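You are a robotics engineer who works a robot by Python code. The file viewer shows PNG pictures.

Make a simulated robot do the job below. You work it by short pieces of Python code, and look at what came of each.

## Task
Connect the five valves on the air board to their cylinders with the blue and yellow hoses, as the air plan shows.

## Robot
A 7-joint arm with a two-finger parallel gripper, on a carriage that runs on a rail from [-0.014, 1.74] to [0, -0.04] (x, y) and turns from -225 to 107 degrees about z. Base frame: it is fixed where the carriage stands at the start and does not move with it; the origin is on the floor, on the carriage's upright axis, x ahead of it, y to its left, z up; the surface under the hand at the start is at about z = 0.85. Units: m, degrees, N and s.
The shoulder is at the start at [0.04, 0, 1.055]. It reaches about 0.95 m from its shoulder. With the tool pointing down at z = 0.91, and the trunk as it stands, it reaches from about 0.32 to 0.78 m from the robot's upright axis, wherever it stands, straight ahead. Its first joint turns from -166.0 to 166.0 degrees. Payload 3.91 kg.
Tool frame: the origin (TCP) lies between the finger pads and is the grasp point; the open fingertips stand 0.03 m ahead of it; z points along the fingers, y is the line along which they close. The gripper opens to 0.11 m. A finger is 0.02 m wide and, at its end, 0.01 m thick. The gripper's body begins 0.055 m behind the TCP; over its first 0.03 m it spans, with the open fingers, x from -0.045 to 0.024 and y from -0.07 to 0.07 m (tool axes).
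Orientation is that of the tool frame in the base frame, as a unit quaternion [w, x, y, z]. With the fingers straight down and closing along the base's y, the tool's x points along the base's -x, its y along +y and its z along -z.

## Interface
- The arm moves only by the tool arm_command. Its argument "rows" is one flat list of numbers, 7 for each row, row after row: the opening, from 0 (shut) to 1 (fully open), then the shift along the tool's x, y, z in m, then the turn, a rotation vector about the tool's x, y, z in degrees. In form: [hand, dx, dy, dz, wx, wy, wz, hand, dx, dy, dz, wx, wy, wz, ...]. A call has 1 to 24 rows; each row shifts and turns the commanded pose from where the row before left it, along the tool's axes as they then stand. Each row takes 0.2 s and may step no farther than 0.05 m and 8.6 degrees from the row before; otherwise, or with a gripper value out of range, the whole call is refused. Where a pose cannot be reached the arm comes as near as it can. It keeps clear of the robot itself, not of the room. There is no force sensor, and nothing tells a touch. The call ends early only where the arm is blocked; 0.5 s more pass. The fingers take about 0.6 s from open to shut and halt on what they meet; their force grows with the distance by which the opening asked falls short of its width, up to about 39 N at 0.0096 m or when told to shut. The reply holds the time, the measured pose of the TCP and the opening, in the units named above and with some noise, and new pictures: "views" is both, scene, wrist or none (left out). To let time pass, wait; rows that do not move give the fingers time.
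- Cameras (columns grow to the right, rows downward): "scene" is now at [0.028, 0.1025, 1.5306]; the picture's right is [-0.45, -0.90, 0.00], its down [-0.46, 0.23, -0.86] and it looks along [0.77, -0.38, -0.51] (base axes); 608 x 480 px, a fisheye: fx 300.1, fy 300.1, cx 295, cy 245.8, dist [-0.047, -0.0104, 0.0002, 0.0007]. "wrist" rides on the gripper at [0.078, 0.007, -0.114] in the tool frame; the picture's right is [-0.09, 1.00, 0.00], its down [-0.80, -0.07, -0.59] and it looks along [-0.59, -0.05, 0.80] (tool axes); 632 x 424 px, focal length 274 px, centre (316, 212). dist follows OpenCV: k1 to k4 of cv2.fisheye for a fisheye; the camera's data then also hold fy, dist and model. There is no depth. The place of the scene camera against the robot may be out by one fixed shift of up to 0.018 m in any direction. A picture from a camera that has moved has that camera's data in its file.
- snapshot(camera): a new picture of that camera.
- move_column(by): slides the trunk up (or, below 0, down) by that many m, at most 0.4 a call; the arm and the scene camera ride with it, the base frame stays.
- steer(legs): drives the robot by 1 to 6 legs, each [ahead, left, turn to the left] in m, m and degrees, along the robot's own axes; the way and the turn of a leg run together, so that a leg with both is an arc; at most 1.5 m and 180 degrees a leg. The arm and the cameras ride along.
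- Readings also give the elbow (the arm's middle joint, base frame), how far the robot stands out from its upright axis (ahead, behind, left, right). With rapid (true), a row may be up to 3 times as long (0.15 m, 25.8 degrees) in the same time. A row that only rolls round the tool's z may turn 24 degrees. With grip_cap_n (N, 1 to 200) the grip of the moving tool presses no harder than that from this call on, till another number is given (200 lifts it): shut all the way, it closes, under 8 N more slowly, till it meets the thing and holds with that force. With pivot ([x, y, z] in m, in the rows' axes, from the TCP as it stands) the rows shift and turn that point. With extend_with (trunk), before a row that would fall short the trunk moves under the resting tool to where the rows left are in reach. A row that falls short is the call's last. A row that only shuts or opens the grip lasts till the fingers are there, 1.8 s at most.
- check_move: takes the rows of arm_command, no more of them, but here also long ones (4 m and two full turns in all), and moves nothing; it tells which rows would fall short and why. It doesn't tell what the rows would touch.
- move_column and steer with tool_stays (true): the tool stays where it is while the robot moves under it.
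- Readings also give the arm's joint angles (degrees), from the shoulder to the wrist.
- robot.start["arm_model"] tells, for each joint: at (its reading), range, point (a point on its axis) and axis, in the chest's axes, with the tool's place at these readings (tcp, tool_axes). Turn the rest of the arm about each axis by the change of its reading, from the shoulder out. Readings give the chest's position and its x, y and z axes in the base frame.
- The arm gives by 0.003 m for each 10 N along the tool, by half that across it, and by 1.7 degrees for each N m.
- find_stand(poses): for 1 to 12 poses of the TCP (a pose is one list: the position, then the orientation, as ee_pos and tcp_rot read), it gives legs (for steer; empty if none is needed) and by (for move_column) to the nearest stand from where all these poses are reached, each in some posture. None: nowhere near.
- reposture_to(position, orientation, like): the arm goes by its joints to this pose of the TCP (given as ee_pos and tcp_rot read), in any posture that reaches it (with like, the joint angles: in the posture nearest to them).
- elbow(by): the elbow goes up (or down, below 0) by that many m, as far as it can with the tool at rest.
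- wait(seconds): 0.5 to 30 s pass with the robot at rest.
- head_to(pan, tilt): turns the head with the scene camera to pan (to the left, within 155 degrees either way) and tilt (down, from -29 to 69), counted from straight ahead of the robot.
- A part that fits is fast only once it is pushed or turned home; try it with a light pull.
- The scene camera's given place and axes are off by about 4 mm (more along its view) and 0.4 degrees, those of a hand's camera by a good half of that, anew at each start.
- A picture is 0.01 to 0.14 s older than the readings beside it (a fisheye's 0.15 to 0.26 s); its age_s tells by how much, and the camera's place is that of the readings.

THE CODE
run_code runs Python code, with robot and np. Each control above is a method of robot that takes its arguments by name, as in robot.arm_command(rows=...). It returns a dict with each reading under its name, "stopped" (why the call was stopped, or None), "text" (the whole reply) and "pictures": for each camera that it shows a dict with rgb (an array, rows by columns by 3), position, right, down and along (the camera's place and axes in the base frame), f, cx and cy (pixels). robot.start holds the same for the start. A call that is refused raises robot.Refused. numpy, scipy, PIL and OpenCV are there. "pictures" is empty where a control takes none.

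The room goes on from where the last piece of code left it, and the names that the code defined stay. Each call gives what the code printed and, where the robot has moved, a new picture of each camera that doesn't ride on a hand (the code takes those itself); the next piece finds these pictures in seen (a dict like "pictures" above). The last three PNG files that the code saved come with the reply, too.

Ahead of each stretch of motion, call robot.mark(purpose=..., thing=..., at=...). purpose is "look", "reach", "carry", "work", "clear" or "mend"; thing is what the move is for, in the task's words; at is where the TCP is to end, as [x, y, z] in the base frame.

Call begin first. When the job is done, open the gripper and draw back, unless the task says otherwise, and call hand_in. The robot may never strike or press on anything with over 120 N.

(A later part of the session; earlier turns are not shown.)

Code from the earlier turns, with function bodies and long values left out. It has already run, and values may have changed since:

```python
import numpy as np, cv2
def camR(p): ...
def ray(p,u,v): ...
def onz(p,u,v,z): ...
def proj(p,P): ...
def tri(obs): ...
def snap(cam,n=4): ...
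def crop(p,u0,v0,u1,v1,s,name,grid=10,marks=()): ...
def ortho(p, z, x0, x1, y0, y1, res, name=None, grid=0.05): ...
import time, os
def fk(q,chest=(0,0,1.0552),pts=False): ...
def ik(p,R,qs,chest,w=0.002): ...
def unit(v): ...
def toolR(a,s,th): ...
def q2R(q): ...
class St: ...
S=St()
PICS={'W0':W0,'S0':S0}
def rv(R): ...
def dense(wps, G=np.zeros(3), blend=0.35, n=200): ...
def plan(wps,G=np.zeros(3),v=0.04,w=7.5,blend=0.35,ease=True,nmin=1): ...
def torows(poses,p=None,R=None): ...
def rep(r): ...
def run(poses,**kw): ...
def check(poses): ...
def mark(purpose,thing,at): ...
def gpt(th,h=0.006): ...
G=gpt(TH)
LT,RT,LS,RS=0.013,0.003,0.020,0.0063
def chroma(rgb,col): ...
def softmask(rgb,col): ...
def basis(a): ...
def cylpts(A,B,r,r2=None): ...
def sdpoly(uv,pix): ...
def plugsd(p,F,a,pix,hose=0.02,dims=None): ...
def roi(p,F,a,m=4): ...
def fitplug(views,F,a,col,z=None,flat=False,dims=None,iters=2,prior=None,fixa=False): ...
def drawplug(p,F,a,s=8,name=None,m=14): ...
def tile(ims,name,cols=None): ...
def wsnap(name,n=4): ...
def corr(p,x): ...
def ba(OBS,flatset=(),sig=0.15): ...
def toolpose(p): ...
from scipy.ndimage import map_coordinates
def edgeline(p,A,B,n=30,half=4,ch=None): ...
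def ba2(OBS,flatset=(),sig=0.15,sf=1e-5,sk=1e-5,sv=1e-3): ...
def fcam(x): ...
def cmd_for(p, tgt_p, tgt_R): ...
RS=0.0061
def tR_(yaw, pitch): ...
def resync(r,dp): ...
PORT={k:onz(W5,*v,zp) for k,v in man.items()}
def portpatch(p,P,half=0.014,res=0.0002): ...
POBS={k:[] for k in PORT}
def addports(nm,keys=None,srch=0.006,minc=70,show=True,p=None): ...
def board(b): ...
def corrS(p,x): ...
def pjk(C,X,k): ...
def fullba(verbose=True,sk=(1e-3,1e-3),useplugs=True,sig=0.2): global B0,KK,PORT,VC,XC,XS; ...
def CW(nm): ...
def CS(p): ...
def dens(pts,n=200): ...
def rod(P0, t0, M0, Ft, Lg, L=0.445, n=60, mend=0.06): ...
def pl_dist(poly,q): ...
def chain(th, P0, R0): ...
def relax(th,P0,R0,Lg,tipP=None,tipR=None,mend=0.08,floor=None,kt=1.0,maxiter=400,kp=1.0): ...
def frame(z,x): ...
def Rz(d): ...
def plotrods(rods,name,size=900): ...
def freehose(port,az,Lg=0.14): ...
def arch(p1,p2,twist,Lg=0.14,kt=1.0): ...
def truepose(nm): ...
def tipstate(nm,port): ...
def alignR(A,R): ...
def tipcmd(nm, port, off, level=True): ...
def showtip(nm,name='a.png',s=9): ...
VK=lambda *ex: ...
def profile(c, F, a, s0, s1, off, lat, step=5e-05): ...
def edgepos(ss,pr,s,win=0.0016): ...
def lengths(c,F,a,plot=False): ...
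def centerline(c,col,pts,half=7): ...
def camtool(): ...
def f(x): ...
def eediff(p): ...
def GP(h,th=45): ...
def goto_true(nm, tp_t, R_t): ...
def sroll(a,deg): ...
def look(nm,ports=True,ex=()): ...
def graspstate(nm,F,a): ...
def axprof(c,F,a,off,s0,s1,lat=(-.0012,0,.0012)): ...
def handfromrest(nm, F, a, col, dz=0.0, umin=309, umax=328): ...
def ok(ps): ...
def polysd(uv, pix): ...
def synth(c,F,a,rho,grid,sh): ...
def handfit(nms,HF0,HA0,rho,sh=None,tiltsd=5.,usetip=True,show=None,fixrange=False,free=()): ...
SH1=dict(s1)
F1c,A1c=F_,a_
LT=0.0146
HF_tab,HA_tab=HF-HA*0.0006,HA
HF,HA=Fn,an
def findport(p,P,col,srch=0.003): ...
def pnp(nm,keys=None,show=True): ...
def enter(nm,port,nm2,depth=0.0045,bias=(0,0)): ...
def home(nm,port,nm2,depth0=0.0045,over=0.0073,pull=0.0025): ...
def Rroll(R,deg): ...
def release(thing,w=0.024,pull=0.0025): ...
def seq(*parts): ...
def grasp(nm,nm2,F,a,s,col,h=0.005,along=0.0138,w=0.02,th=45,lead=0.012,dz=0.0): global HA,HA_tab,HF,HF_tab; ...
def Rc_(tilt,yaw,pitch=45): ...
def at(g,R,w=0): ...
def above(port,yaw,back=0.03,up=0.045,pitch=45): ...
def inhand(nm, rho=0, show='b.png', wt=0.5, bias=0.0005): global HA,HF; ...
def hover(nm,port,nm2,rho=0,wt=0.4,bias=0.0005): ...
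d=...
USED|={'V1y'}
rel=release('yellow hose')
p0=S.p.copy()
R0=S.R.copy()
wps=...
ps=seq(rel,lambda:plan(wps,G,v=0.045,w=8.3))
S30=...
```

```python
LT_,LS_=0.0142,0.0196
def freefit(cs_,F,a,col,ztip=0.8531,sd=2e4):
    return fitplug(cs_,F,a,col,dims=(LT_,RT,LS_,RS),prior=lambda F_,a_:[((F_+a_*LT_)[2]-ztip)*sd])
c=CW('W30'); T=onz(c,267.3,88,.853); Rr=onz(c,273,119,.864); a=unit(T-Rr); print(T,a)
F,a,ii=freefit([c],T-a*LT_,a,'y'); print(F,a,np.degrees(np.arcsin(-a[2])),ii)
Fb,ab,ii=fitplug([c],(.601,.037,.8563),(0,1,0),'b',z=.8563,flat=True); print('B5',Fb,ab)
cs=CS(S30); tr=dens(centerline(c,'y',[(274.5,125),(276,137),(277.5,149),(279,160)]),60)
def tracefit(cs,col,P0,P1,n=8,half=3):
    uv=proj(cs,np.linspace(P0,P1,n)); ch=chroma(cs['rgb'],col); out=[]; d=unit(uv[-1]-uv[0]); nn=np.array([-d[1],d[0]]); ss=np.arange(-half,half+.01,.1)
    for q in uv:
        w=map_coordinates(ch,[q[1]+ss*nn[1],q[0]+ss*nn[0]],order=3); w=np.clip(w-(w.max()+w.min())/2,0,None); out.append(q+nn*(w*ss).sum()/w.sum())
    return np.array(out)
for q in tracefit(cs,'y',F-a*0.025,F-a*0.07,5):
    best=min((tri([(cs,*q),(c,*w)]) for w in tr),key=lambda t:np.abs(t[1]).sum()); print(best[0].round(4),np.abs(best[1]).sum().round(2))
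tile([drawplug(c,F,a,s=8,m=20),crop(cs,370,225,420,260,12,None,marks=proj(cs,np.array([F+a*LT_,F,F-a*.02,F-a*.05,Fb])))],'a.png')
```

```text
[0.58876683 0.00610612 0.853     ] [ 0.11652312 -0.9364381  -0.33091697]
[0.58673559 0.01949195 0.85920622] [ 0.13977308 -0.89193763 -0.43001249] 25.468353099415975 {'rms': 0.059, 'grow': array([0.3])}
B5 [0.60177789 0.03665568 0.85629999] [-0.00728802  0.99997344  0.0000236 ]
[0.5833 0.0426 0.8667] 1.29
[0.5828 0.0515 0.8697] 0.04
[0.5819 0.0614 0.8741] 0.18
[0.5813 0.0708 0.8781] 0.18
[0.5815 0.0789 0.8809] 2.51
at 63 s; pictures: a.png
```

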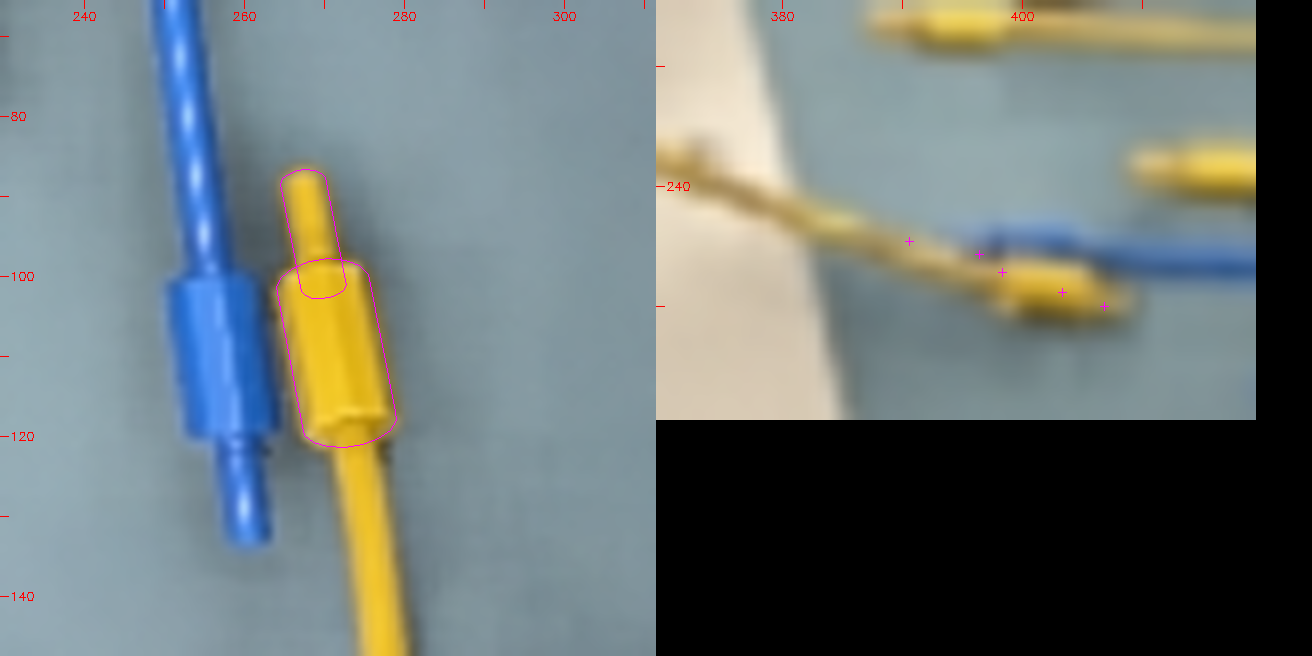

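```python
def settilt(a,deg): h=unit([a[0],a[1],0]); return h*np.cos(np.radians(deg))+np.array([0,0,-np.sin(np.radians(deg))])
T=F+a*LT_; a=settilt(a,21.5); F=T-a*LT_
def pregrasp(nm,nm2,F,a,s,w=0.018,h=0.005,along=0.0138,dist=0.03,th=45,via=()):
    R=toolR(a,s,th); tgt=F-a*along-R@GP(h,th); cp,cR=goto_true(nm,tgt+unit(s)*dist-a*0.008,R)
    ps=plan(list(via)+[(cp,cR,w)],G,v=0.04,w=8.3)
    if not ok(ps+[(cp-unit(s)*dist+a*0.008,cR,w)]): raise RuntimeError('reach')
    run(ps); return look(nm2,ports=False)
s_=sroll(a,24); print(s_)
c=pregrasp('W30','W31',F,a,s_)
F2_,a2_,ii=freefit([c],F,a,'y'); print(F2_,a2_,np.degrees(np.arcsin(-a2_[2])),ii)
F3_,a3_,ii=freefit([c,CW('W30')],F,a,'y'); print(F3_,a3_,np.degrees(np.arcsin(-a3_[2])),ii)
F4_,a4_,ii=fitplug([c,CW('W30')],F,a,'y',dims=(LT_,RT,LS_,RS)); print(F4_,a4_,np.degrees(np.arcsin(-a4_[2])),F4_+a4_*LT_,ii)
drawplug(c,F3_,a3_,name='a.png',m=25)
```

```text
[-0.34999722 -0.39374875  0.84997874]
t 64.4 ee [0.5667, 0.0347, 0.9148] err mm [1.2 0.9 0. ] deg [0.21 0.13 0.13] w 0.0183 q [-13.1, 21.3, -20.1, 112.6, -29.9, 27.0, -65.1] chest [-0.0011, 0.1409, 0.9646]  
[0.58584164 0.01927973 0.85880101] [ 0.16372488 -0.90110838 -0.40149453] 23.671641886727166 {'rms': 0.075, 'grow': array([-0.18])}
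[0.5868683  0.01954328 0.85670026] [ 0.10380343 -0.96163884 -0.25392045] 14.70962626990045 {'rms': 0.098, 'grow': array([-0.03,  0.33])}
[0.58749419 0.01959372 0.85495193] [ 0.13405009 -0.93107775 -0.33930045] 19.83425955513876 [0.5893977  0.00637242 0.85013386] {'rms': 0.08, 'grow': array([0.01, 0.39])}
at 64 s; pictures: scene, a.png
```

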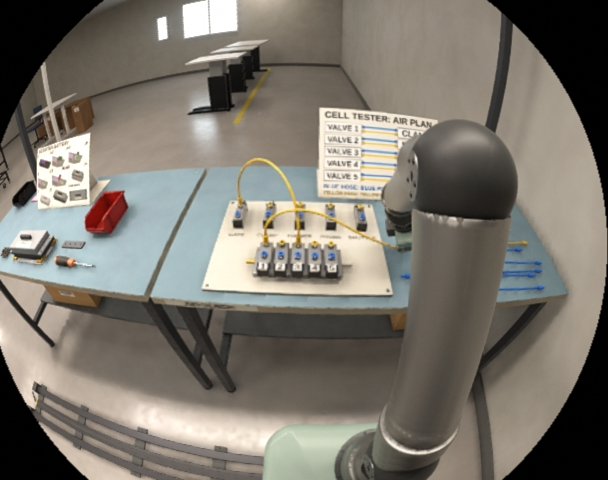

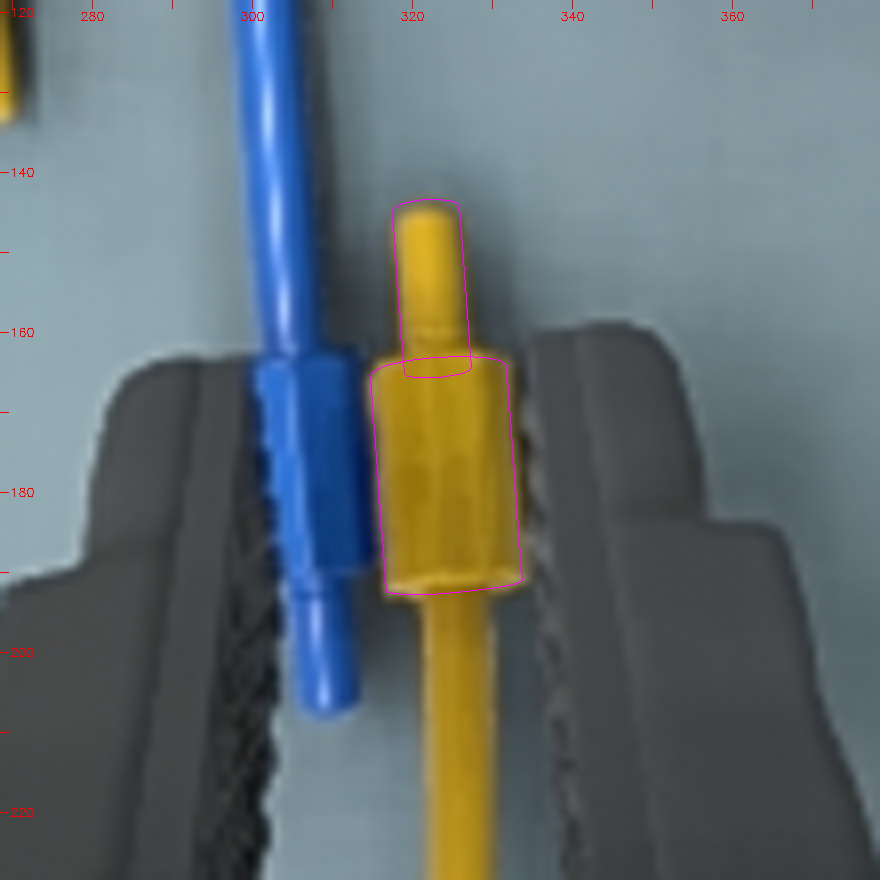

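```python
def restfit(c,F,a,col,tilt,ztip=0.8531):
    F,a,ii=fitplug([c],F,a,col,dims=(LT_,RT,LS_,RS),prior=lambda F_,a_:[((F_+a_*LT_)[2]-ztip)*2e4,(a_[2]+np.sin(np.radians(tilt)))*500]); print(F.round(4),a.round(3),ii); return F,a
F,a=restfit(c,F,a,'y',20.5); s_=sroll(a,24)
grasp('W31','W32',F,a,s_,'y',w=0.018,h=0.0048)
```

```text
[0.5862 0.0194 0.8581] [ 0.141 -0.926 -0.35 ] {'rms': 0.077, 'grow': array([-0.14])}
t 65.8 ee [0.5749, 0.0357, 0.8869] err mm [ 0.8 -0.2 -0.2] deg [0.36 0.15 0.14] w 0.0111 q [-16.5, 25.6, -23.9, 112.6, -29.7, 23.4, -63.3] chest [-0.0011, 0.1408, 0.9644]  
h 3.6  along 12.5  lateral -0.7  axis [0.71  0.003 0.704] corner z 0.8591
in hand [ 3.04 -1.3  36.05] [ 0.703 -0.019  0.711] {'rms': 0.197, 'grow': array([-0.42])}
at 66 s; pictures: scene, a.png
```

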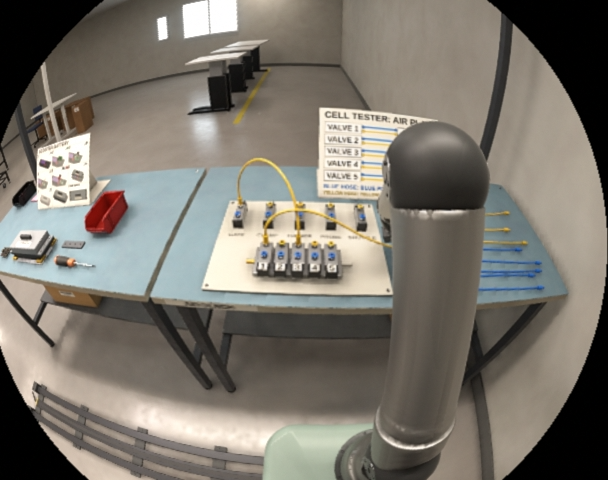

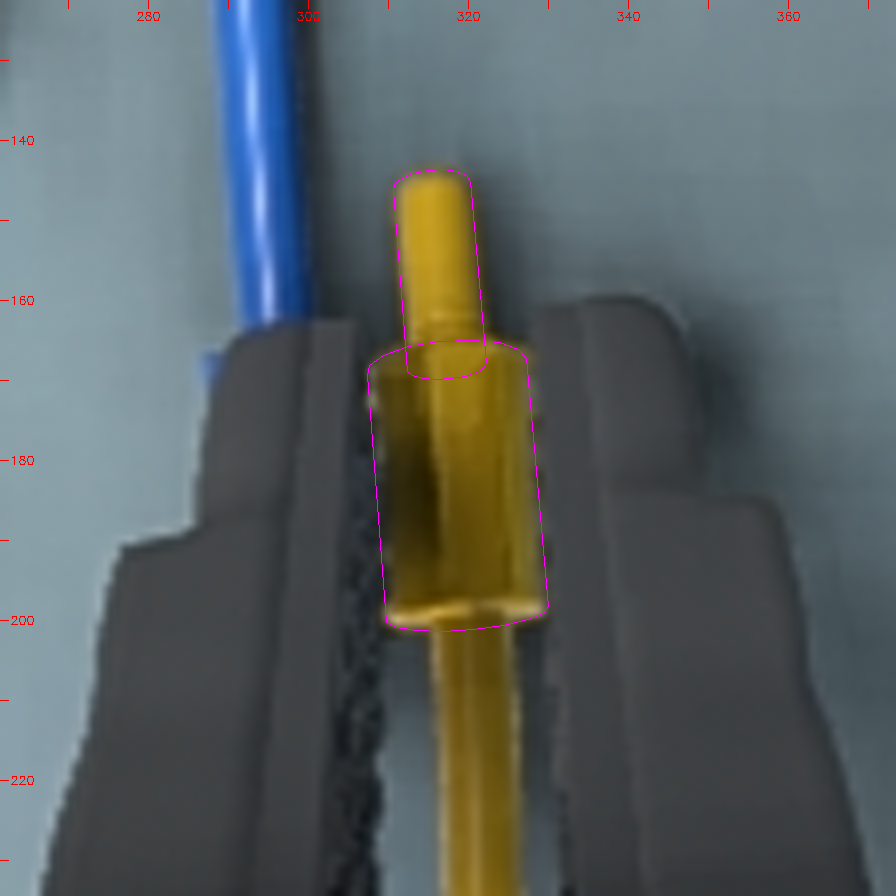

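```python
def inhand(nm,rho=0,show='b.png',wt=0.6,bias=0.0004,tiltsd=6.):
    global HF,HA
    best=None
    Fn,an,_=handfit([nm],HF_tab,HA_tab,rho,sh=SH1,show=show,tiltsd=tiltsd); w=unit(Fn-camtool()['position']); dT=((Fn+an*LT)-(HF_tab+HA_tab*LT))@w
    HF=Fn+w*(-dT*(1-wt)+bias); HA=an
wps=[(S.p+s_*0.03,S.R,0),at((.59,.07,.97),tR_(93,-12)),at((.615,.165,1.08),tR_(90,15)),at((.675,.28,1.09),tR_(88,38)),above('CLAMPy',88)]
ps=plan(wps,G,v=0.045,w=8.3); print(len(ps))
if ok(ps):
    mark('carry','yellow hose to the CLAMP cylinder',PORT['CLAMPy']-tR_(88,45)@HF)
    run(ps); c=look('W33'); inhand('W33'); tipstate('W33','CLAMPy'); crop(c,0,0,632,270,2,'w.png',grid=50)
```

```text
14
t 69.1 ee [0.7088, 0.3482, 0.9899] err mm [-2.4 -1.9  0. ] deg [0.3  0.15 0.14] w 0.0111 q [-0.6, 49.1, 10.2, 55.6, 39.2, 72.4, -92.4] chest [-0.0008, 0.1405, 0.9657]  
W33 pnp [-0.62  0.05  0.14  0.03 -0.03 -0.04] {'GATEb': 0.13, 'CLAMPb': 0.03, 'CLAMPy': 0.13} dropped 
['W33'] x [ 1.93  0.21 -0.22  5.59 -0.08] rms 2.65 tip range +0.57 F [ 2.34 -1.6  37.86] [ 0.769 -0.021  0.639]
tip - port (mm) [ -3.8  -31.22  45.06] axis [ 0.015 -0.086 -0.996]
at 69 s; pictures: scene, b.png, w.png
```

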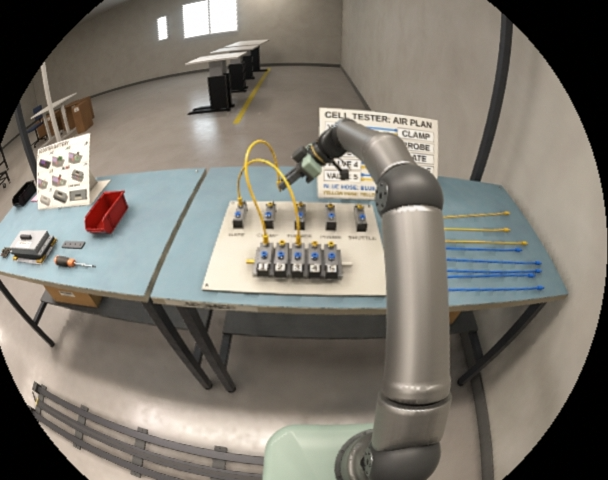

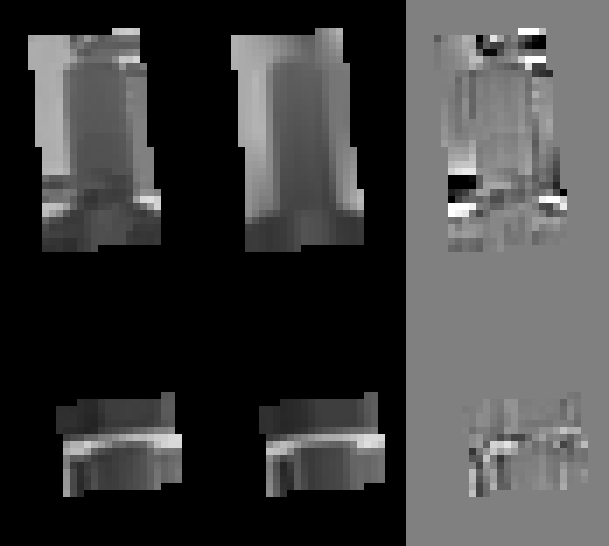

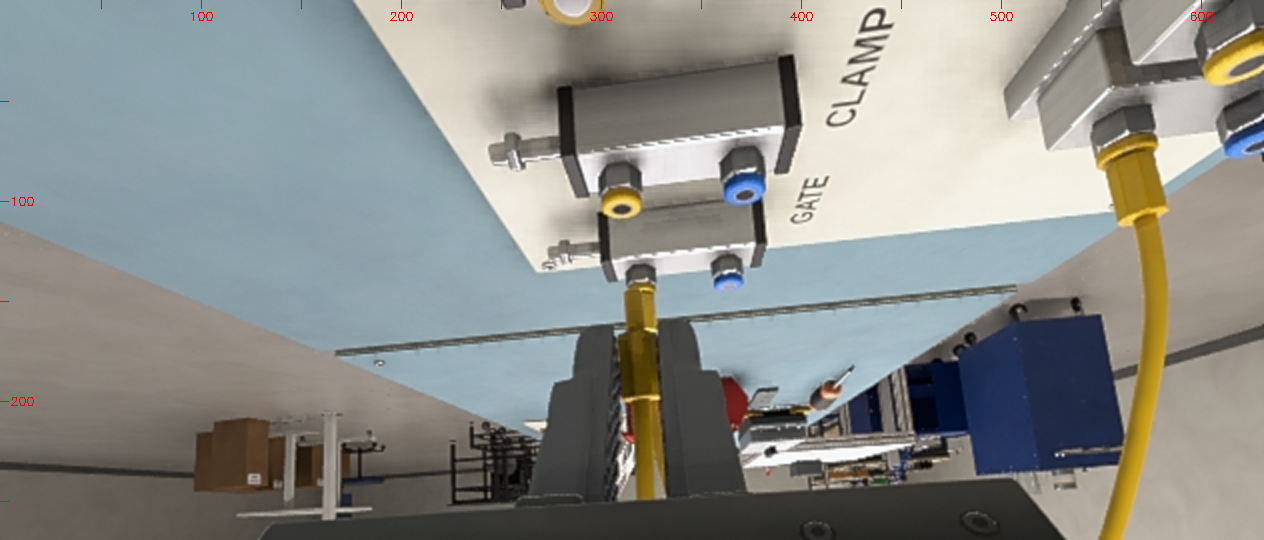

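```python
handfit(['W32'],HF_tab,HA_tab,0,sh=SH1,tiltsd=6.)
def hover(nm,port,nm2,rho=0,wt=0.6,bias=0.0004):
    cp,cR=tipcmd(nm,port,[0,0,0.006]); tT=HF+HA*LT; d=cp+cR@tT-S.p-S.R@tT; mid=cp-d*[0.15,0.15,0.3]
    run(plan([(mid,cR,0),(cp,cR,0)],tT,v=0.025)); c=look(nm2); inhand(nm2,rho,wt=wt,bias=bias); d,A=tipstate(nm2,port); showtip(nm2,s=7); return d
d=hover('W33','CLAMPy','W34')
```

```text
['W32'] x [1.99 0.03 0.2  4.85 0.12] rms 1.13 tip range +0.79 F [ 2.16 -1.18 37.83] [ 0.76  -0.017  0.649]
tip - port (mm) [ -3.8  -31.22  45.06] axis [ 0.015 -0.086 -0.996]
t 70.4 ee [0.7139, 0.3767, 0.9482] err mm [-1.8 -1.1 -0.5] deg [ 0.14 -0.05 -0.18] w 0.0111 q [-0.6, 53.1, 13.1, 57.2, 42.6, 67.7, -95.5] chest [-0.0007, 0.1405, 0.9657]  
W34 pnp [-0.18  0.2   0.4   0.    0.    0.01] {'GATEb': 0.11, 'CLAMPb': 0.34, 'CLAMPy': 0.23, 'TURNERb': 0.32, 'TURNERy': 0.41} dropped 
['W34'] x [ 0.67  0.25 -0.25  4.91 -0.86] rms 3.09 tip range -0.52 F [ 2.96 -1.57 36.76] [ 0.761 -0.034  0.648]
tip - port (mm) [0.63 0.2  6.14] axis [ 0.015  0.009 -1.   ]
at 70 s; pictures: scene, b.png, a.png
```

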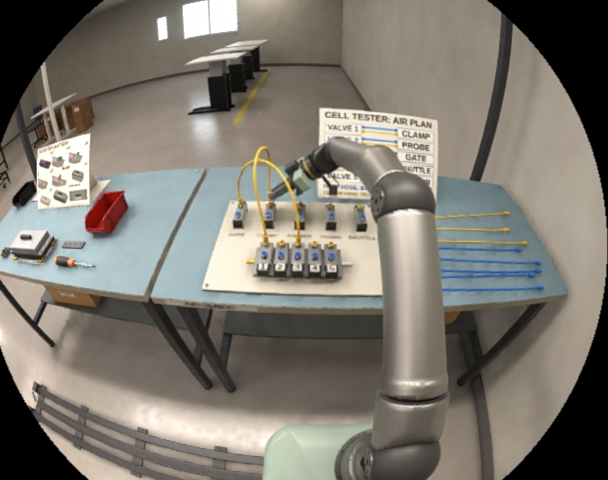

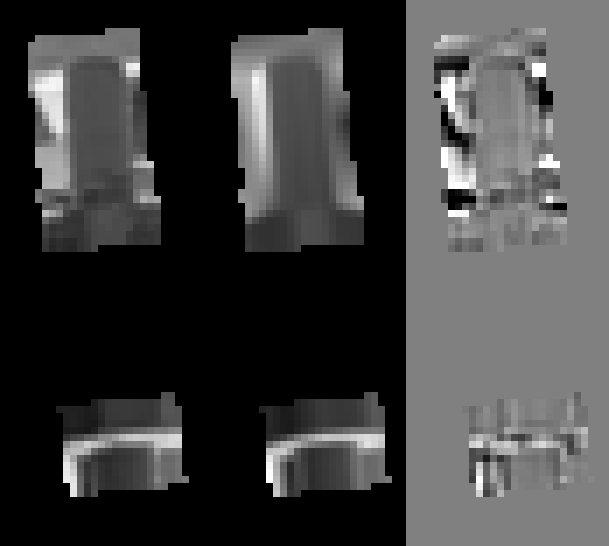

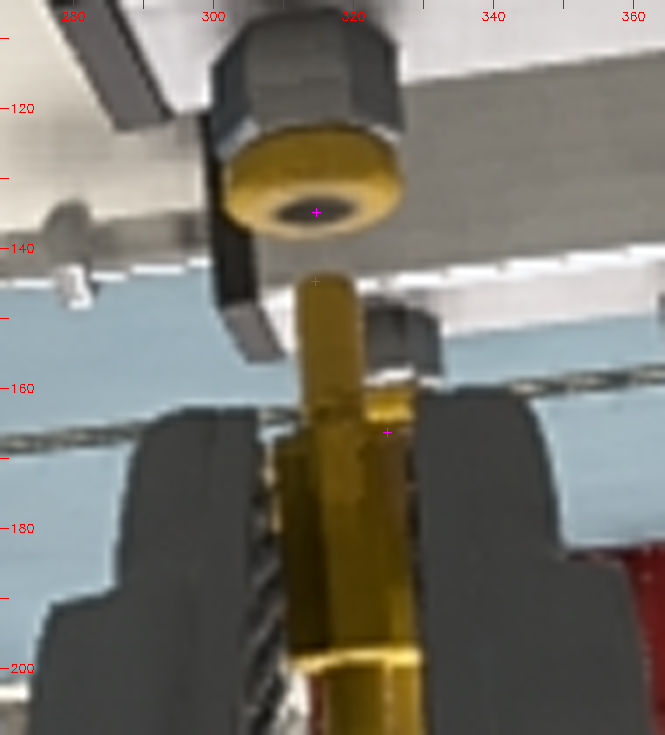

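```python
t0=time.time()
for k in PORT: POBS[k]=[o for o in POBS[k] if not(k[0]!='V' and o[0] in('W8','W26','W27','W28','W29')) and o[0] not in ('W10','W12','W14','W9','W13')]
keepVC=dict(VC); fullba(verbose=False,sk=(0.3,0.3)); VC={**keepVC,**VC}; print(time.time()-t0)
pnp('W34',[k for k in PORT if k not in USED])
F25,a25,_=handfit(['W25'],np.array([5.29,-.79,36.34])*1e-3,unit([.71,.009,.704]),0,sh=SH1)
tp,tR=truepose('W29'); print('true 3',(tR.T@(PORT['V1y']+[0,0,.0011]-tp)*1e3).round(2))
tp,tR=truepose('W23'); print('true 2',(tR.T@(PORT['GATEy']+[0,0,.0011]-tp)*1e3).round(2)); handfit(['W19'],np.array([5.41,-.75,36.26])*1e-3,unit([.707,-.008,.707]),22.5,sh=SH1)
tp,tR=truepose('W15'); print('true 1',(tR.T@(PORT['V3y']+[0,0,.0011]-tp)*1e3).round(2)); handfit(['W4'],F1c,A1c,0,sh=SH1)
Fn,an,_=handfit(['W32'],HF_tab,HA_tab,0,sh=SH1,tiltsd=6.)
```

```text
XC [-0.9  -0.8  -1.52 -0.02 -0.16 -0.09] [0.31 0.4  0.35 0.04 0.05 0.03] K [-0.08  0.02] XS [  2.86   2.11  -6.01  -0.36   0.04   0.27 -10.02   0.72  -0.74] 
B [  0.41 504.52 313.03 911.84  39.94  39.84 668.7  314.3  903.1   88.19  46.07] [0.05 0.22 0.28 0.44 0.06 0.09 0.26 0.3  0.39 0.12 0.12] cost 118.12788324748269 340
29.952927112579346
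W34 pnp [ 0.67  0.22 -0.18 -0.01  0.01  0.04] {'GATEb': 0.17, 'CLAMPb': 0.28, 'CLAMPy': 0.24, 'TURNERb': 0.26, 'TURNERy': 0.46} dropped 
['W25'] x [-2.32 -0.12 -0.49  1.05  0.28] rms 1.20 tip range -2.56 F [ 6.21 -1.2  34.21] [0.723 0.014 0.691]
true 3 [ 5.44 -0.97 34.98]
true 2 [ 4.93 -1.3  36.52]
['W19'] x [ 1.26 -0.24 -0.67 -0.29 -0.27] rms 0.97 tip range +1.35 F [ 4.64 -1.46 37.28] [ 0.704 -0.013  0.71 ]
true 1 [ 3.31 -1.01 36.45]
['W4'] x [ 1.62 -0.08  0.04  0.92  1.6 ] rms 2.03 tip range +1.40 F [ 2.54 -0.4  38.27] [0.716 0.025 0.698]
['W32'] x [ 2.12 -0.13 -0.18  4.85  0.09] rms 1.13 tip range +0.94 F [ 1.96 -1.55 37.88] [ 0.76  -0.018  0.649]
at 70 s; pictures: none, as the robot has not moved
```

```python
def portseen(nm,port):
    ob=[o for o in POBS[port] if o[0]==nm]; c=CW(nm)
    if not ob: return PORT[port]
    o=np.array(c['position']); return o+ray(c,*ob[0][1:])*np.linalg.norm(PORT[port]-o)
def tipstate(nm,port):
    tp,tR=truepose(nm); T=tp+tR@(HF+HA*LT); d=T-portseen(nm,port); A=tR@HA
    print('tip - port (mm)',(d*1000).round(2),'axis',A.round(3)); return d,A
def setrange(Fn,an,dr):
    # in-hand pose with the tip's range set to the resting estimate + dr
    global HF,HA
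    w=unit(Fn-camtool()['position']); dT=((Fn+an*LT)-(HF_tab+HA_tab*LT))@w; HF=Fn+w*(dr-dT); HA=an
setrange(Fn,an,0.0004); showtip('W34','b.png',7)
mark('work','yellow hose into the CLAMP cylinder',S.p+[0,0,-0.02])
d=enter('W34','CLAMPy','W35')
if d[2]<-0.0018: d=home('W35','CLAMPy','W36')
```

```text
tip - port (mm) [-0.15  0.82  6.25] axis [-0.001  0.012 -1.   ]
t 71.4 ee [0.7152, 0.3762, 0.9409] err mm [-0.6 -0.7  3. ] deg [ 0.33  0.06 -0.04] w 0.011 q [-0.4, 53.8, 13.3, 57.5, 42.7, 67.2, -96.3] chest [-0.0008, 0.1405, 0.9657]  
W35 pnp [ 0.04 -0.31 -0.72  0.03 -0.06 -0.  ] {'GATEb': 0.21, 'CLAMPb': 0.1, 'TURNERb': 0.12, 'TURNERy': 0.07} dropped 
tip - port (mm) [ 0.48 -0.05 -2.5 ] axis [-0.004  0.014 -1.   ]
t 73.2 ee [0.715, 0.3763, 0.9313] err mm [-0.8 -0.6 -0.1] deg [-0.03  0.29 -0.11] w 0.011 q [-0.3, 54.2, 13.5, 58.1, 42.5, 66.4, -96.8] chest [-0.0005, 0.1407, 0.9654]  
W36 pnp [ 0.45 -0.6  -0.96 -0.03  0.06  0.02] {'GATEb': 0.07, 'CLAMPb': 0.09, 'TURNERb': 0.08, 'TURNERy': 0.17} dropped 
tip - port (mm) [  0.56  -0.48 -12.86] axis [-0.005  0.008 -1.   ]
seat vs in-hand estimate: range +0.69 mm [0.12 0.63 0.86]
at 73 s; pictures: scene, b.png, a.png
```

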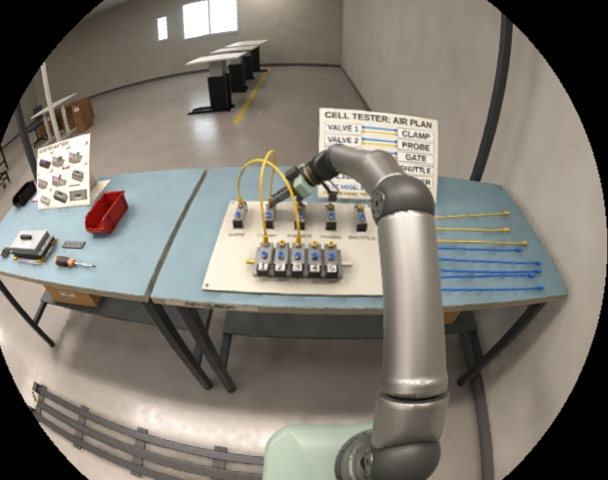

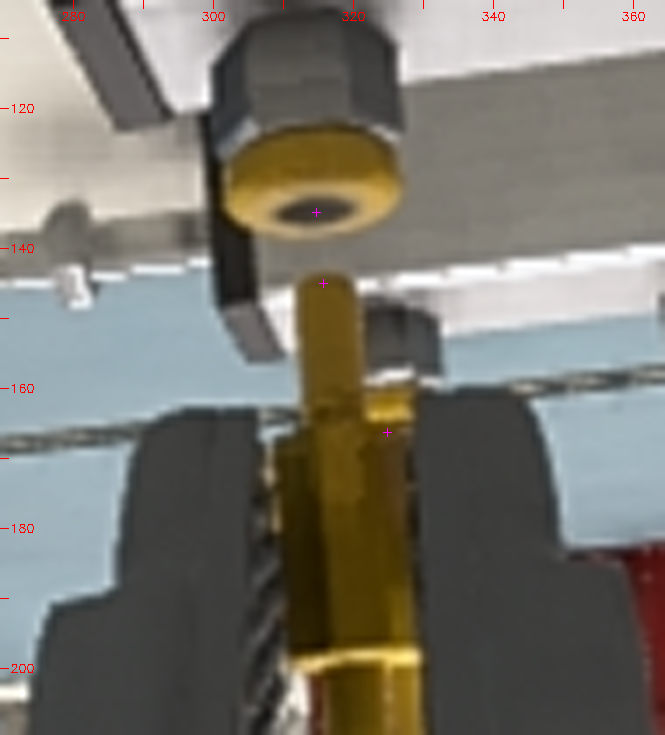

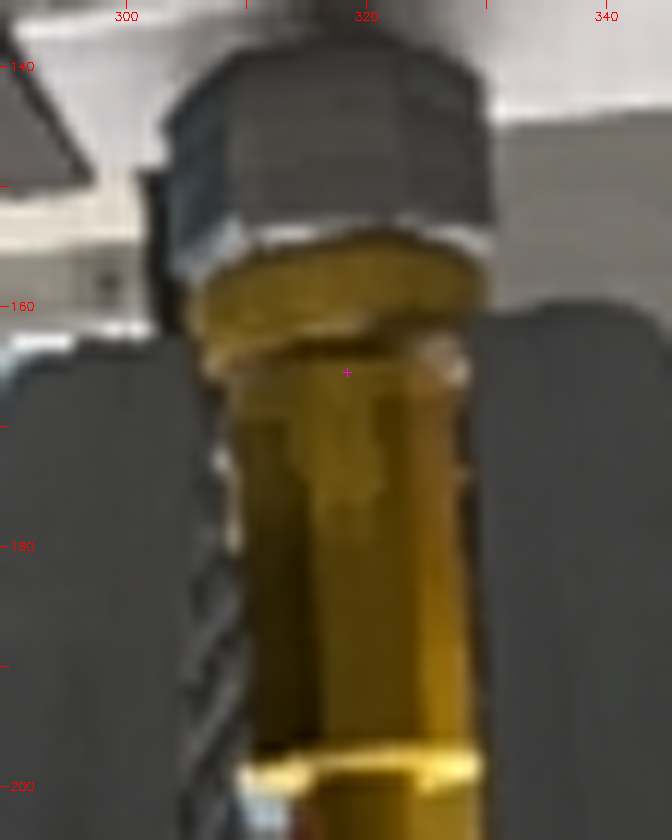

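```python
USED|={'CLAMPy'}
def first_from_side(thing,nxt,F,a,col,nm,wps_fn):
    R=toolR(a,(0,0,1),45); tgt=F-a*0.0138-R@GP(0.005); rel=release(thing)
    ps=seq(rel,lambda:plan(wps_fn(S.p.copy(),S.R.copy(),R)+[(tgt+[0,0,0.033]-a*0.01,R,0.021)],G,v=0.045,w=8.5)); print(len(ps))
    if not ok(ps): raise RuntimeError('reach')
    run(rel); mark('reach',nxt,tgt); run(ps[2:]); c=look(nm,ports=False)
    F,a,ii=fitplug([c],F,a,col,z=.8563,flat=True,dims=(LT_,RT,LS_,RS)); print(F.round(4),a.round(3),ii); crop(c,0,0,632,270,2,'w.png',grid=50); return F,a
F,a=first_from_side('yellow hose','blue hose',np.array([.601,.0365,.8563]),unit([-.005,1,0]),'b','W37',
  lambda p0,R0,R:[(p0+[0,-0.05,0.03],Rroll(R0,5),0.026),(np.array([.695,.235,1.02]),Rroll(R0,45),0.026),(np.array([.635,.09,1.0]),Rroll(R,-55),0.024)])
S37=PICS['S37']=snap('scene',4); crop(S37,215,130,400,280,6,'a.png')
```

```text
25
t 73.9 ee [0.714, 0.3762, 0.9311] err mm [-1.8 -0.7  2.2] deg [ 0.14  0.17 -0.26] w 0.0239 q [-0.2, 54.3, 13.6, 57.9, 42.6, 66.4, -96.9] chest [-0.0007, 0.1405, 0.9657]  
t 78.9 ee [0.6001, -0.0035, 0.9121] err mm [-1.6 -1.7  0.6] deg [ 0.15  0.01 -0.11] w 0.0216 q [15.5, 47.6, -20.0, 73.5, 50.9, 92.7, 44.3] chest [-0.0009, 0.139, 0.9649]  
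[0.6008 0.037  0.8563] [-0.007  1.    -0.   ] {'rms': 0.161, 'grow': array([-0.01])}
at 79 s; pictures: scene, w.png, a.png
```

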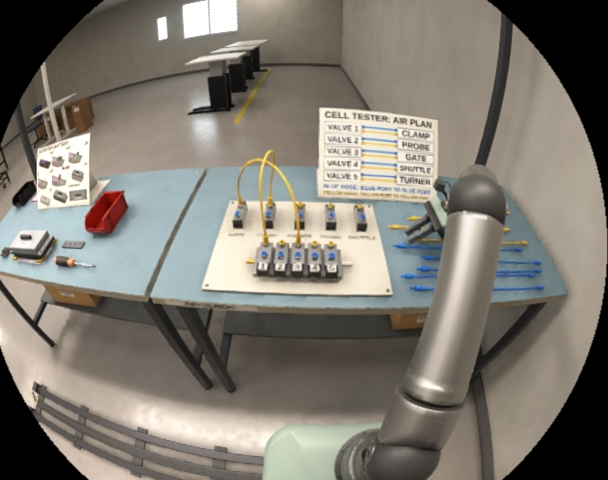

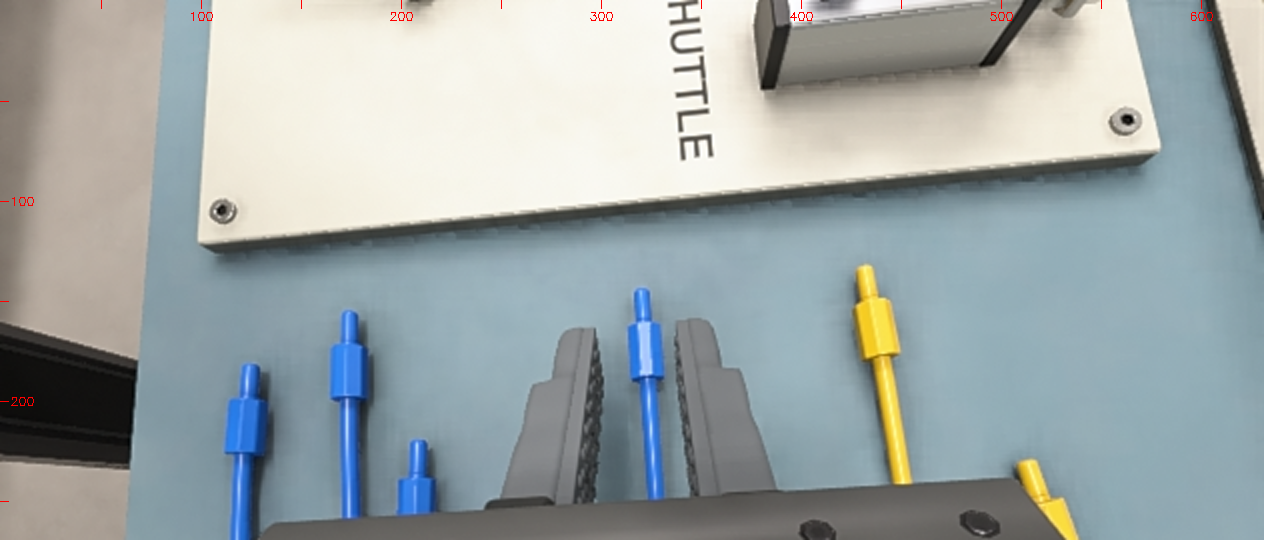

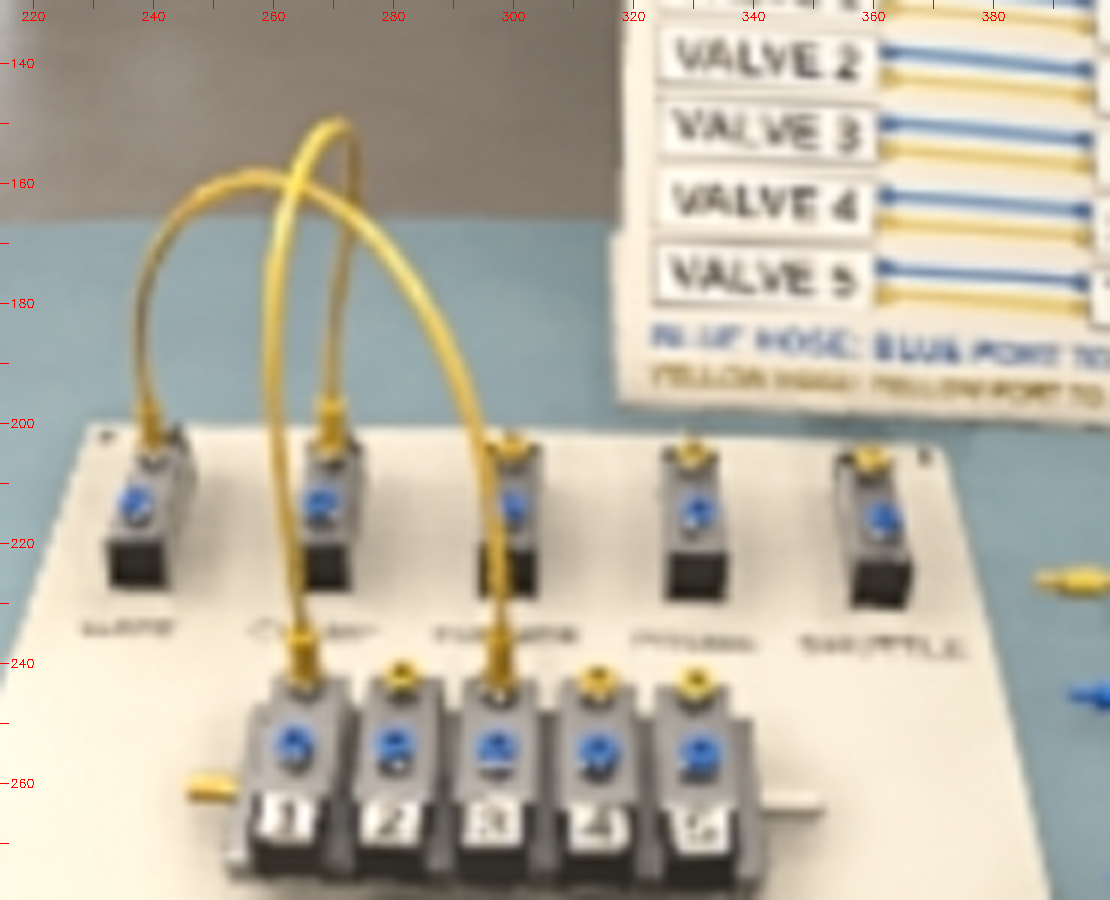

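```python
grasp('W37','W38',F,a,(0,0,1),'b')
assert 0.0095<S.last['width']<0.0135
Fg,ag,_=handfit(['W38'],HF_tab,HA_tab,0,sh=SH1)
wps=[(S.p+[0,0,0.03],S.R,0),at((.595,.07,.98),Rc_(60,-78)),at((.555,.17,1.05),Rc_(28,-45)),at((.49,.29,1.045),Rc_(8,-12)),above('V1b',0)]
ps=plan(wps,G,v=0.045,w=8.3); print(len(ps))
if ok(ps):
    mark('carry','blue hose to valve 1',PORT['V1b']-tR_(0,45)@HF)
    run(ps); c=look('W39'); inhand('W39'); tipstate('W39','V1b'); crop(c,0,0,632,270,2,'w.png',grid=50)
```

```text
t 80.5 ee [0.6029, 0.0106, 0.8797] err mm [ 0.4 -0.8  0.5] deg [0.25 0.09 0.18] w 0.0106 q [14.6, 49.3, -19.1, 75.9, 51.4, 89.3, 42.2] chest [-0.0009, 0.139, 0.9649]  
h 4.5  along 13.9  lateral -0.5  axis [0.707 0.005 0.708] corner z 0.8518
in hand [ 3.41 -1.32 35.5 ] [0.707 0.001 0.708] {'rms': 0.255, 'grow': array([-0.44])}
['W38'] x [ 0.94 -0.47  0.    1.52  0.15] rms 1.57 tip range +0.57 F [ 2.57 -1.35 36.12] [0.725 0.004 0.689]
18
t 85.2 ee [0.4515, 0.3917, 0.9991] err mm [ 0.3 -2.5  0.1] deg [ 0.19  0.08 -0.17] w 0.0106 q [-47.1, 3.9, -3.9, 124.9, -64.3, 32.1, 94.4] chest [-0.0009, 0.139, 0.9649]  
W39 pnp [ 0.12  0.72 -0.13  0.02 -0.03 -0.02] {'V1b': 0.02, 'V2b': 0.05, 'V2y': 0.04, 'V3b': 0.05, 'V4b': 0.03, 'V4y': 0.11, 'PROBEy': 0.2, 'V5b': 0.06, 'V5y': 0.08} dropped {'TURNERb', 'GATEb'}
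['W39'] x [ 0.44 -0.56  0.35  1.26  0.19] rms 2.18 tip range +0.12 F [ 2.71 -0.98 35.63] [0.722 0.004 0.692]
tip - port (mm) [-29.97  -0.62  47.52] axis [-0.021  0.01  -1.   ]
at 85 s; pictures: scene, a.png, b.png, w.png
```

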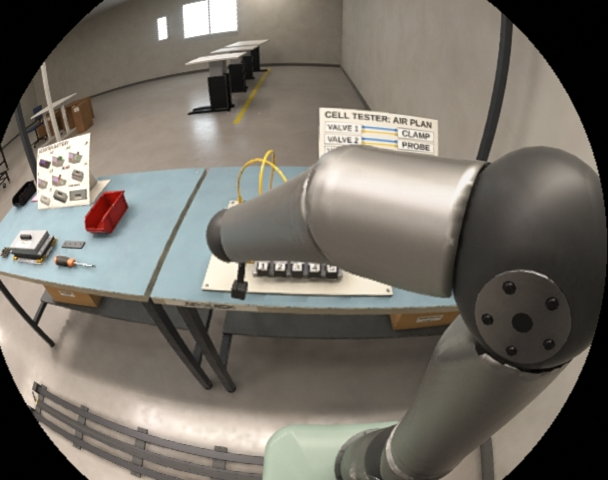

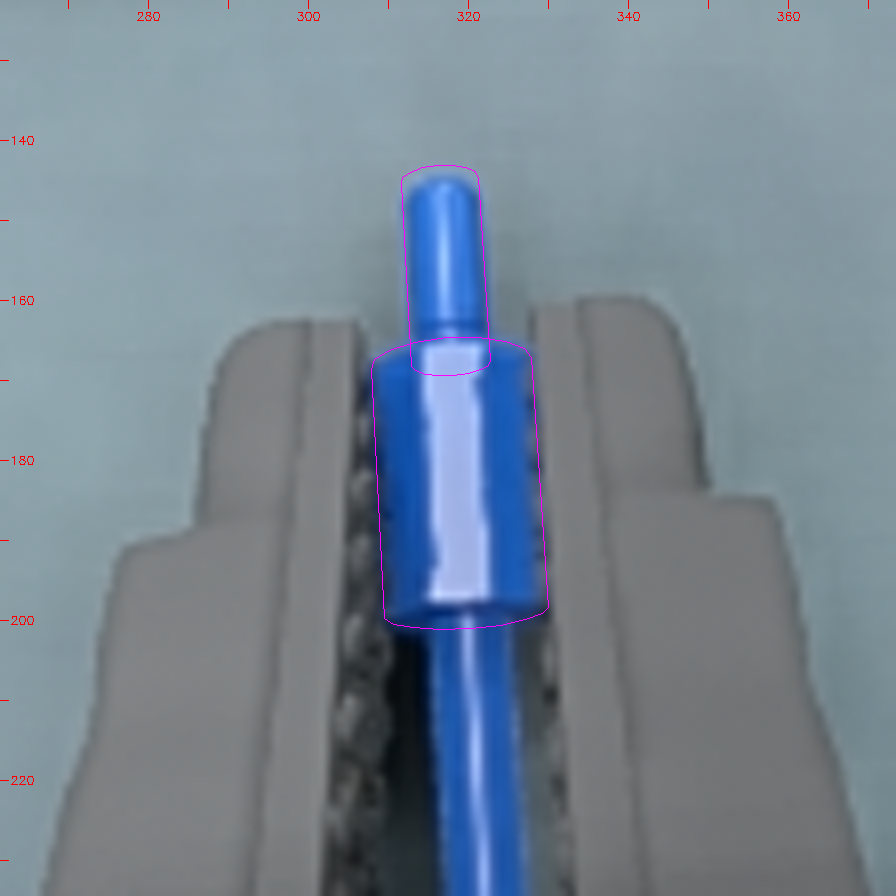

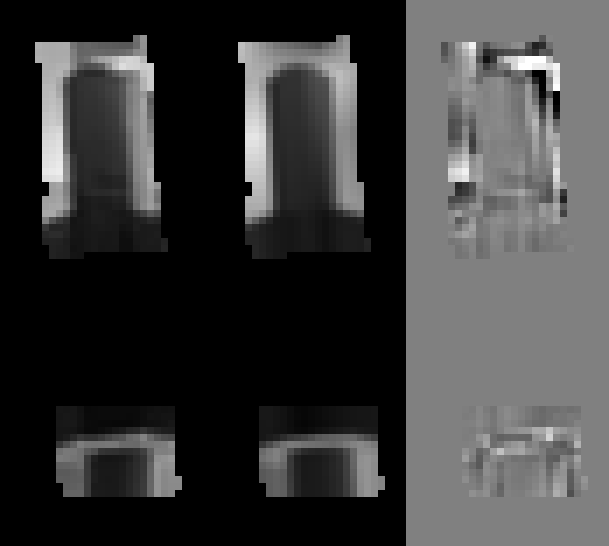

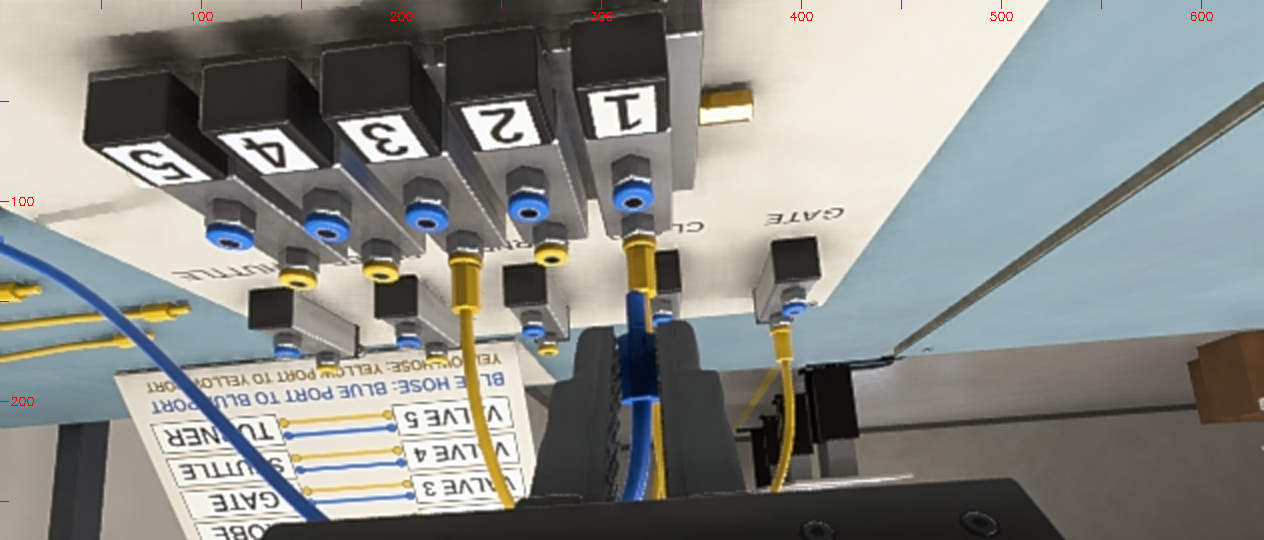

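```python
def fuse(fits,wts,w0=1.0,bias=0.0003):
    # fits: list of (F,a); range averaged with the resting estimate, the rest averaged over the fits
    global HF,HA
    wts=np.array(wts,float); cam=camtool()['position']; Ts=np.array([F_+a_*LT for F_,a_ in fits]); T0=HF_tab+HA_tab*LT
    rg=(w0*np.linalg.norm(T0-cam)+wts@np.linalg.norm(Ts-cam,axis=1))/(w0+wts.sum())+bias
    d=unit(wts@np.array([unit(T-cam) for T in Ts])); HA=unit(wts@np.array([a_ for _,a_ in fits])); HF=cam+d*rg-HA*LT
    print('fused',(HF*1e3).round(2),HA.round(3),'dr %.2f'%((rg-np.linalg.norm(T0-cam))*1e3))
def hover(nm,port,nm2):
    cp,cR=tipcmd(nm,port,[0,0,0.0055]); tT=HF+HA*LT; d=cp+cR@tT-S.p-S.R@tT; mid=cp-d*[0.15,0.15,0.3]
    run(plan([(mid,cR,0),(cp,cR,0)],tT,v=0.025)); c=look(nm2); d,A=tipstate(nm2,port); showtip(nm2,'b.png',s=7); return d
f39=handfit(['W39'],HF_tab,HA_tab,0,sh=SH1)[:2]; fuse([(Fg,ag),f39],[1,1])
d=hover('W39','V1b','W40'); f40=handfit(['W40'],HF_tab,HA_tab,0,sh=SH1)[:2]
```

```text
['W39'] x [ 0.43 -0.56  0.35  1.26  0.19] rms 2.18 tip range +0.11 F [ 2.71 -0.98 35.63] [0.722 0.004 0.692]
fused [ 2.56 -1.17 36.05] [0.724 0.004 0.69 ] dr 0.50
tip - port (mm) [-29.94  -0.81  47.43] axis [-0.023  0.01  -1.   ]
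t 86.6 ee [0.4798, 0.3944, 0.9566] err mm [-0.4 -1.   0.1] deg [ 0.39  0.17 -0.19] w 0.0106 q [-50.3, 11.2, -10.1, 124.5, -76.7, 27.4, 107.0] chest [-0.001, 0.139, 0.9651]  
W40 pnp [ 0.74  0.95  0.13 -0.06  0.    0.01] {'V1b': 0.01, 'V2b': 0.0, 'V2y': 0.11, 'V3b': 0.05, 'V4b': 0.15, 'V4y': 0.19, 'V5b': 0.13, 'V5y': 0.09} dropped {'TURNERy', 'PROBEy'}
tip - port (mm) [-0.18  0.78  5.95] axis [-0.     0.002 -1.   ]
['W40'] x [ 0.33 -0.79 -0.06 -0.3  -0.55] rms 2.51 tip range +0.41 F [ 2.56 -1.39 35.44] [ 0.703 -0.008  0.711]
at 87 s; pictures: scene, b.png
```

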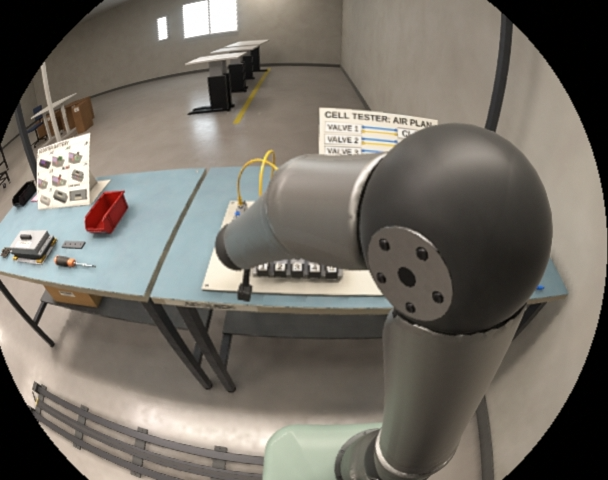

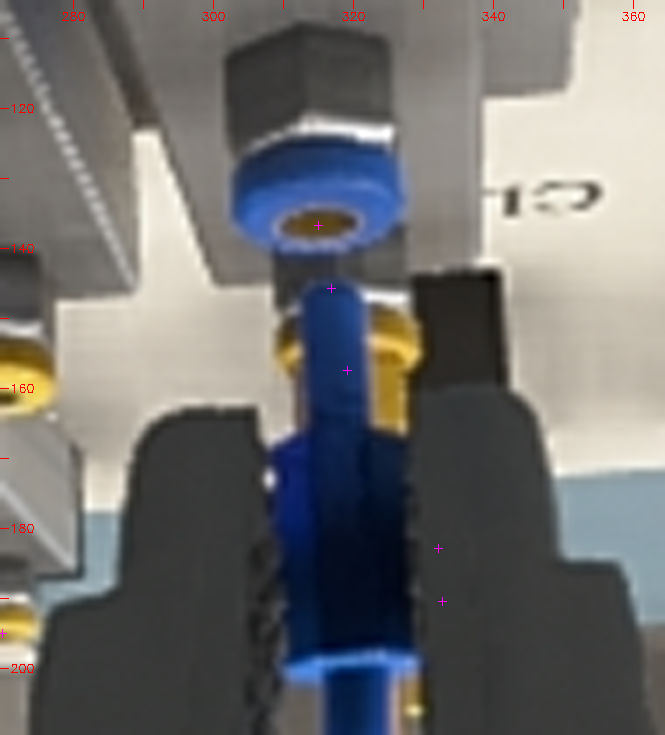

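```python
mark('work','blue hose into valve 1',S.p+[0,0,-0.02])
d=enter('W40','V1b','W41')
if d[2]<-0.0018: d=home('W41','V1b','W42')
```

```text
tip - port (mm) [-0.18  0.78  5.95] axis [-0.     0.002 -1.   ]
t 87.5 ee [0.4805, 0.3934, 0.948] err mm [ 0.1 -1.2  2. ] deg [ 0.5  -0.08 -0.14] w 0.0106 q [-50.6, 12.2, -10.6, 125.4, -80.9, 26.6, 111.6] chest [-0.0008, 0.1391, 0.9652]  
W41 pnp [-0.51  0.26 -0.03 -0.03  0.06 -0.03] {'V2b': 0.25, 'V2y': 0.27, 'V3b': 0.1, 'TURNERy': 0.18, 'V4b': 0.16, 'V4y': 0.34, 'V5b': 0.06, 'V5y': 0.16} dropped {'TURNERb'}
tip - port (mm) [ 0.81 -0.11 -3.74] axis [ 0.005  0.004 -1.   ]
t 89.6 ee [0.481, 0.3926, 0.9378] err mm [ 0.6 -2.  -1.7] deg [ 0.15 -0.08  0.08] w 0.0106 q [-50.8, 13.3, -10.8, 125.8, -83.4, 26.3, 114.4] chest [-0.0005, 0.1392, 0.9647]  
W42 pnp [ 0.45 -0.56  0.62  0.    0.07 -0.01] {'V2b': 0.35, 'V2y': 0.17, 'V4y': 0.17} dropped {'V5b', 'V4b', 'V3b'}
tip - port (mm) [  1.34  -0.23 -14.26] axis [ 0.004 -0.002 -1.   ]
seat vs in-hand estimate: range -1.46 mm [ 0.34  0.2  -1.46]
at 90 s; pictures: scene, a.png
```

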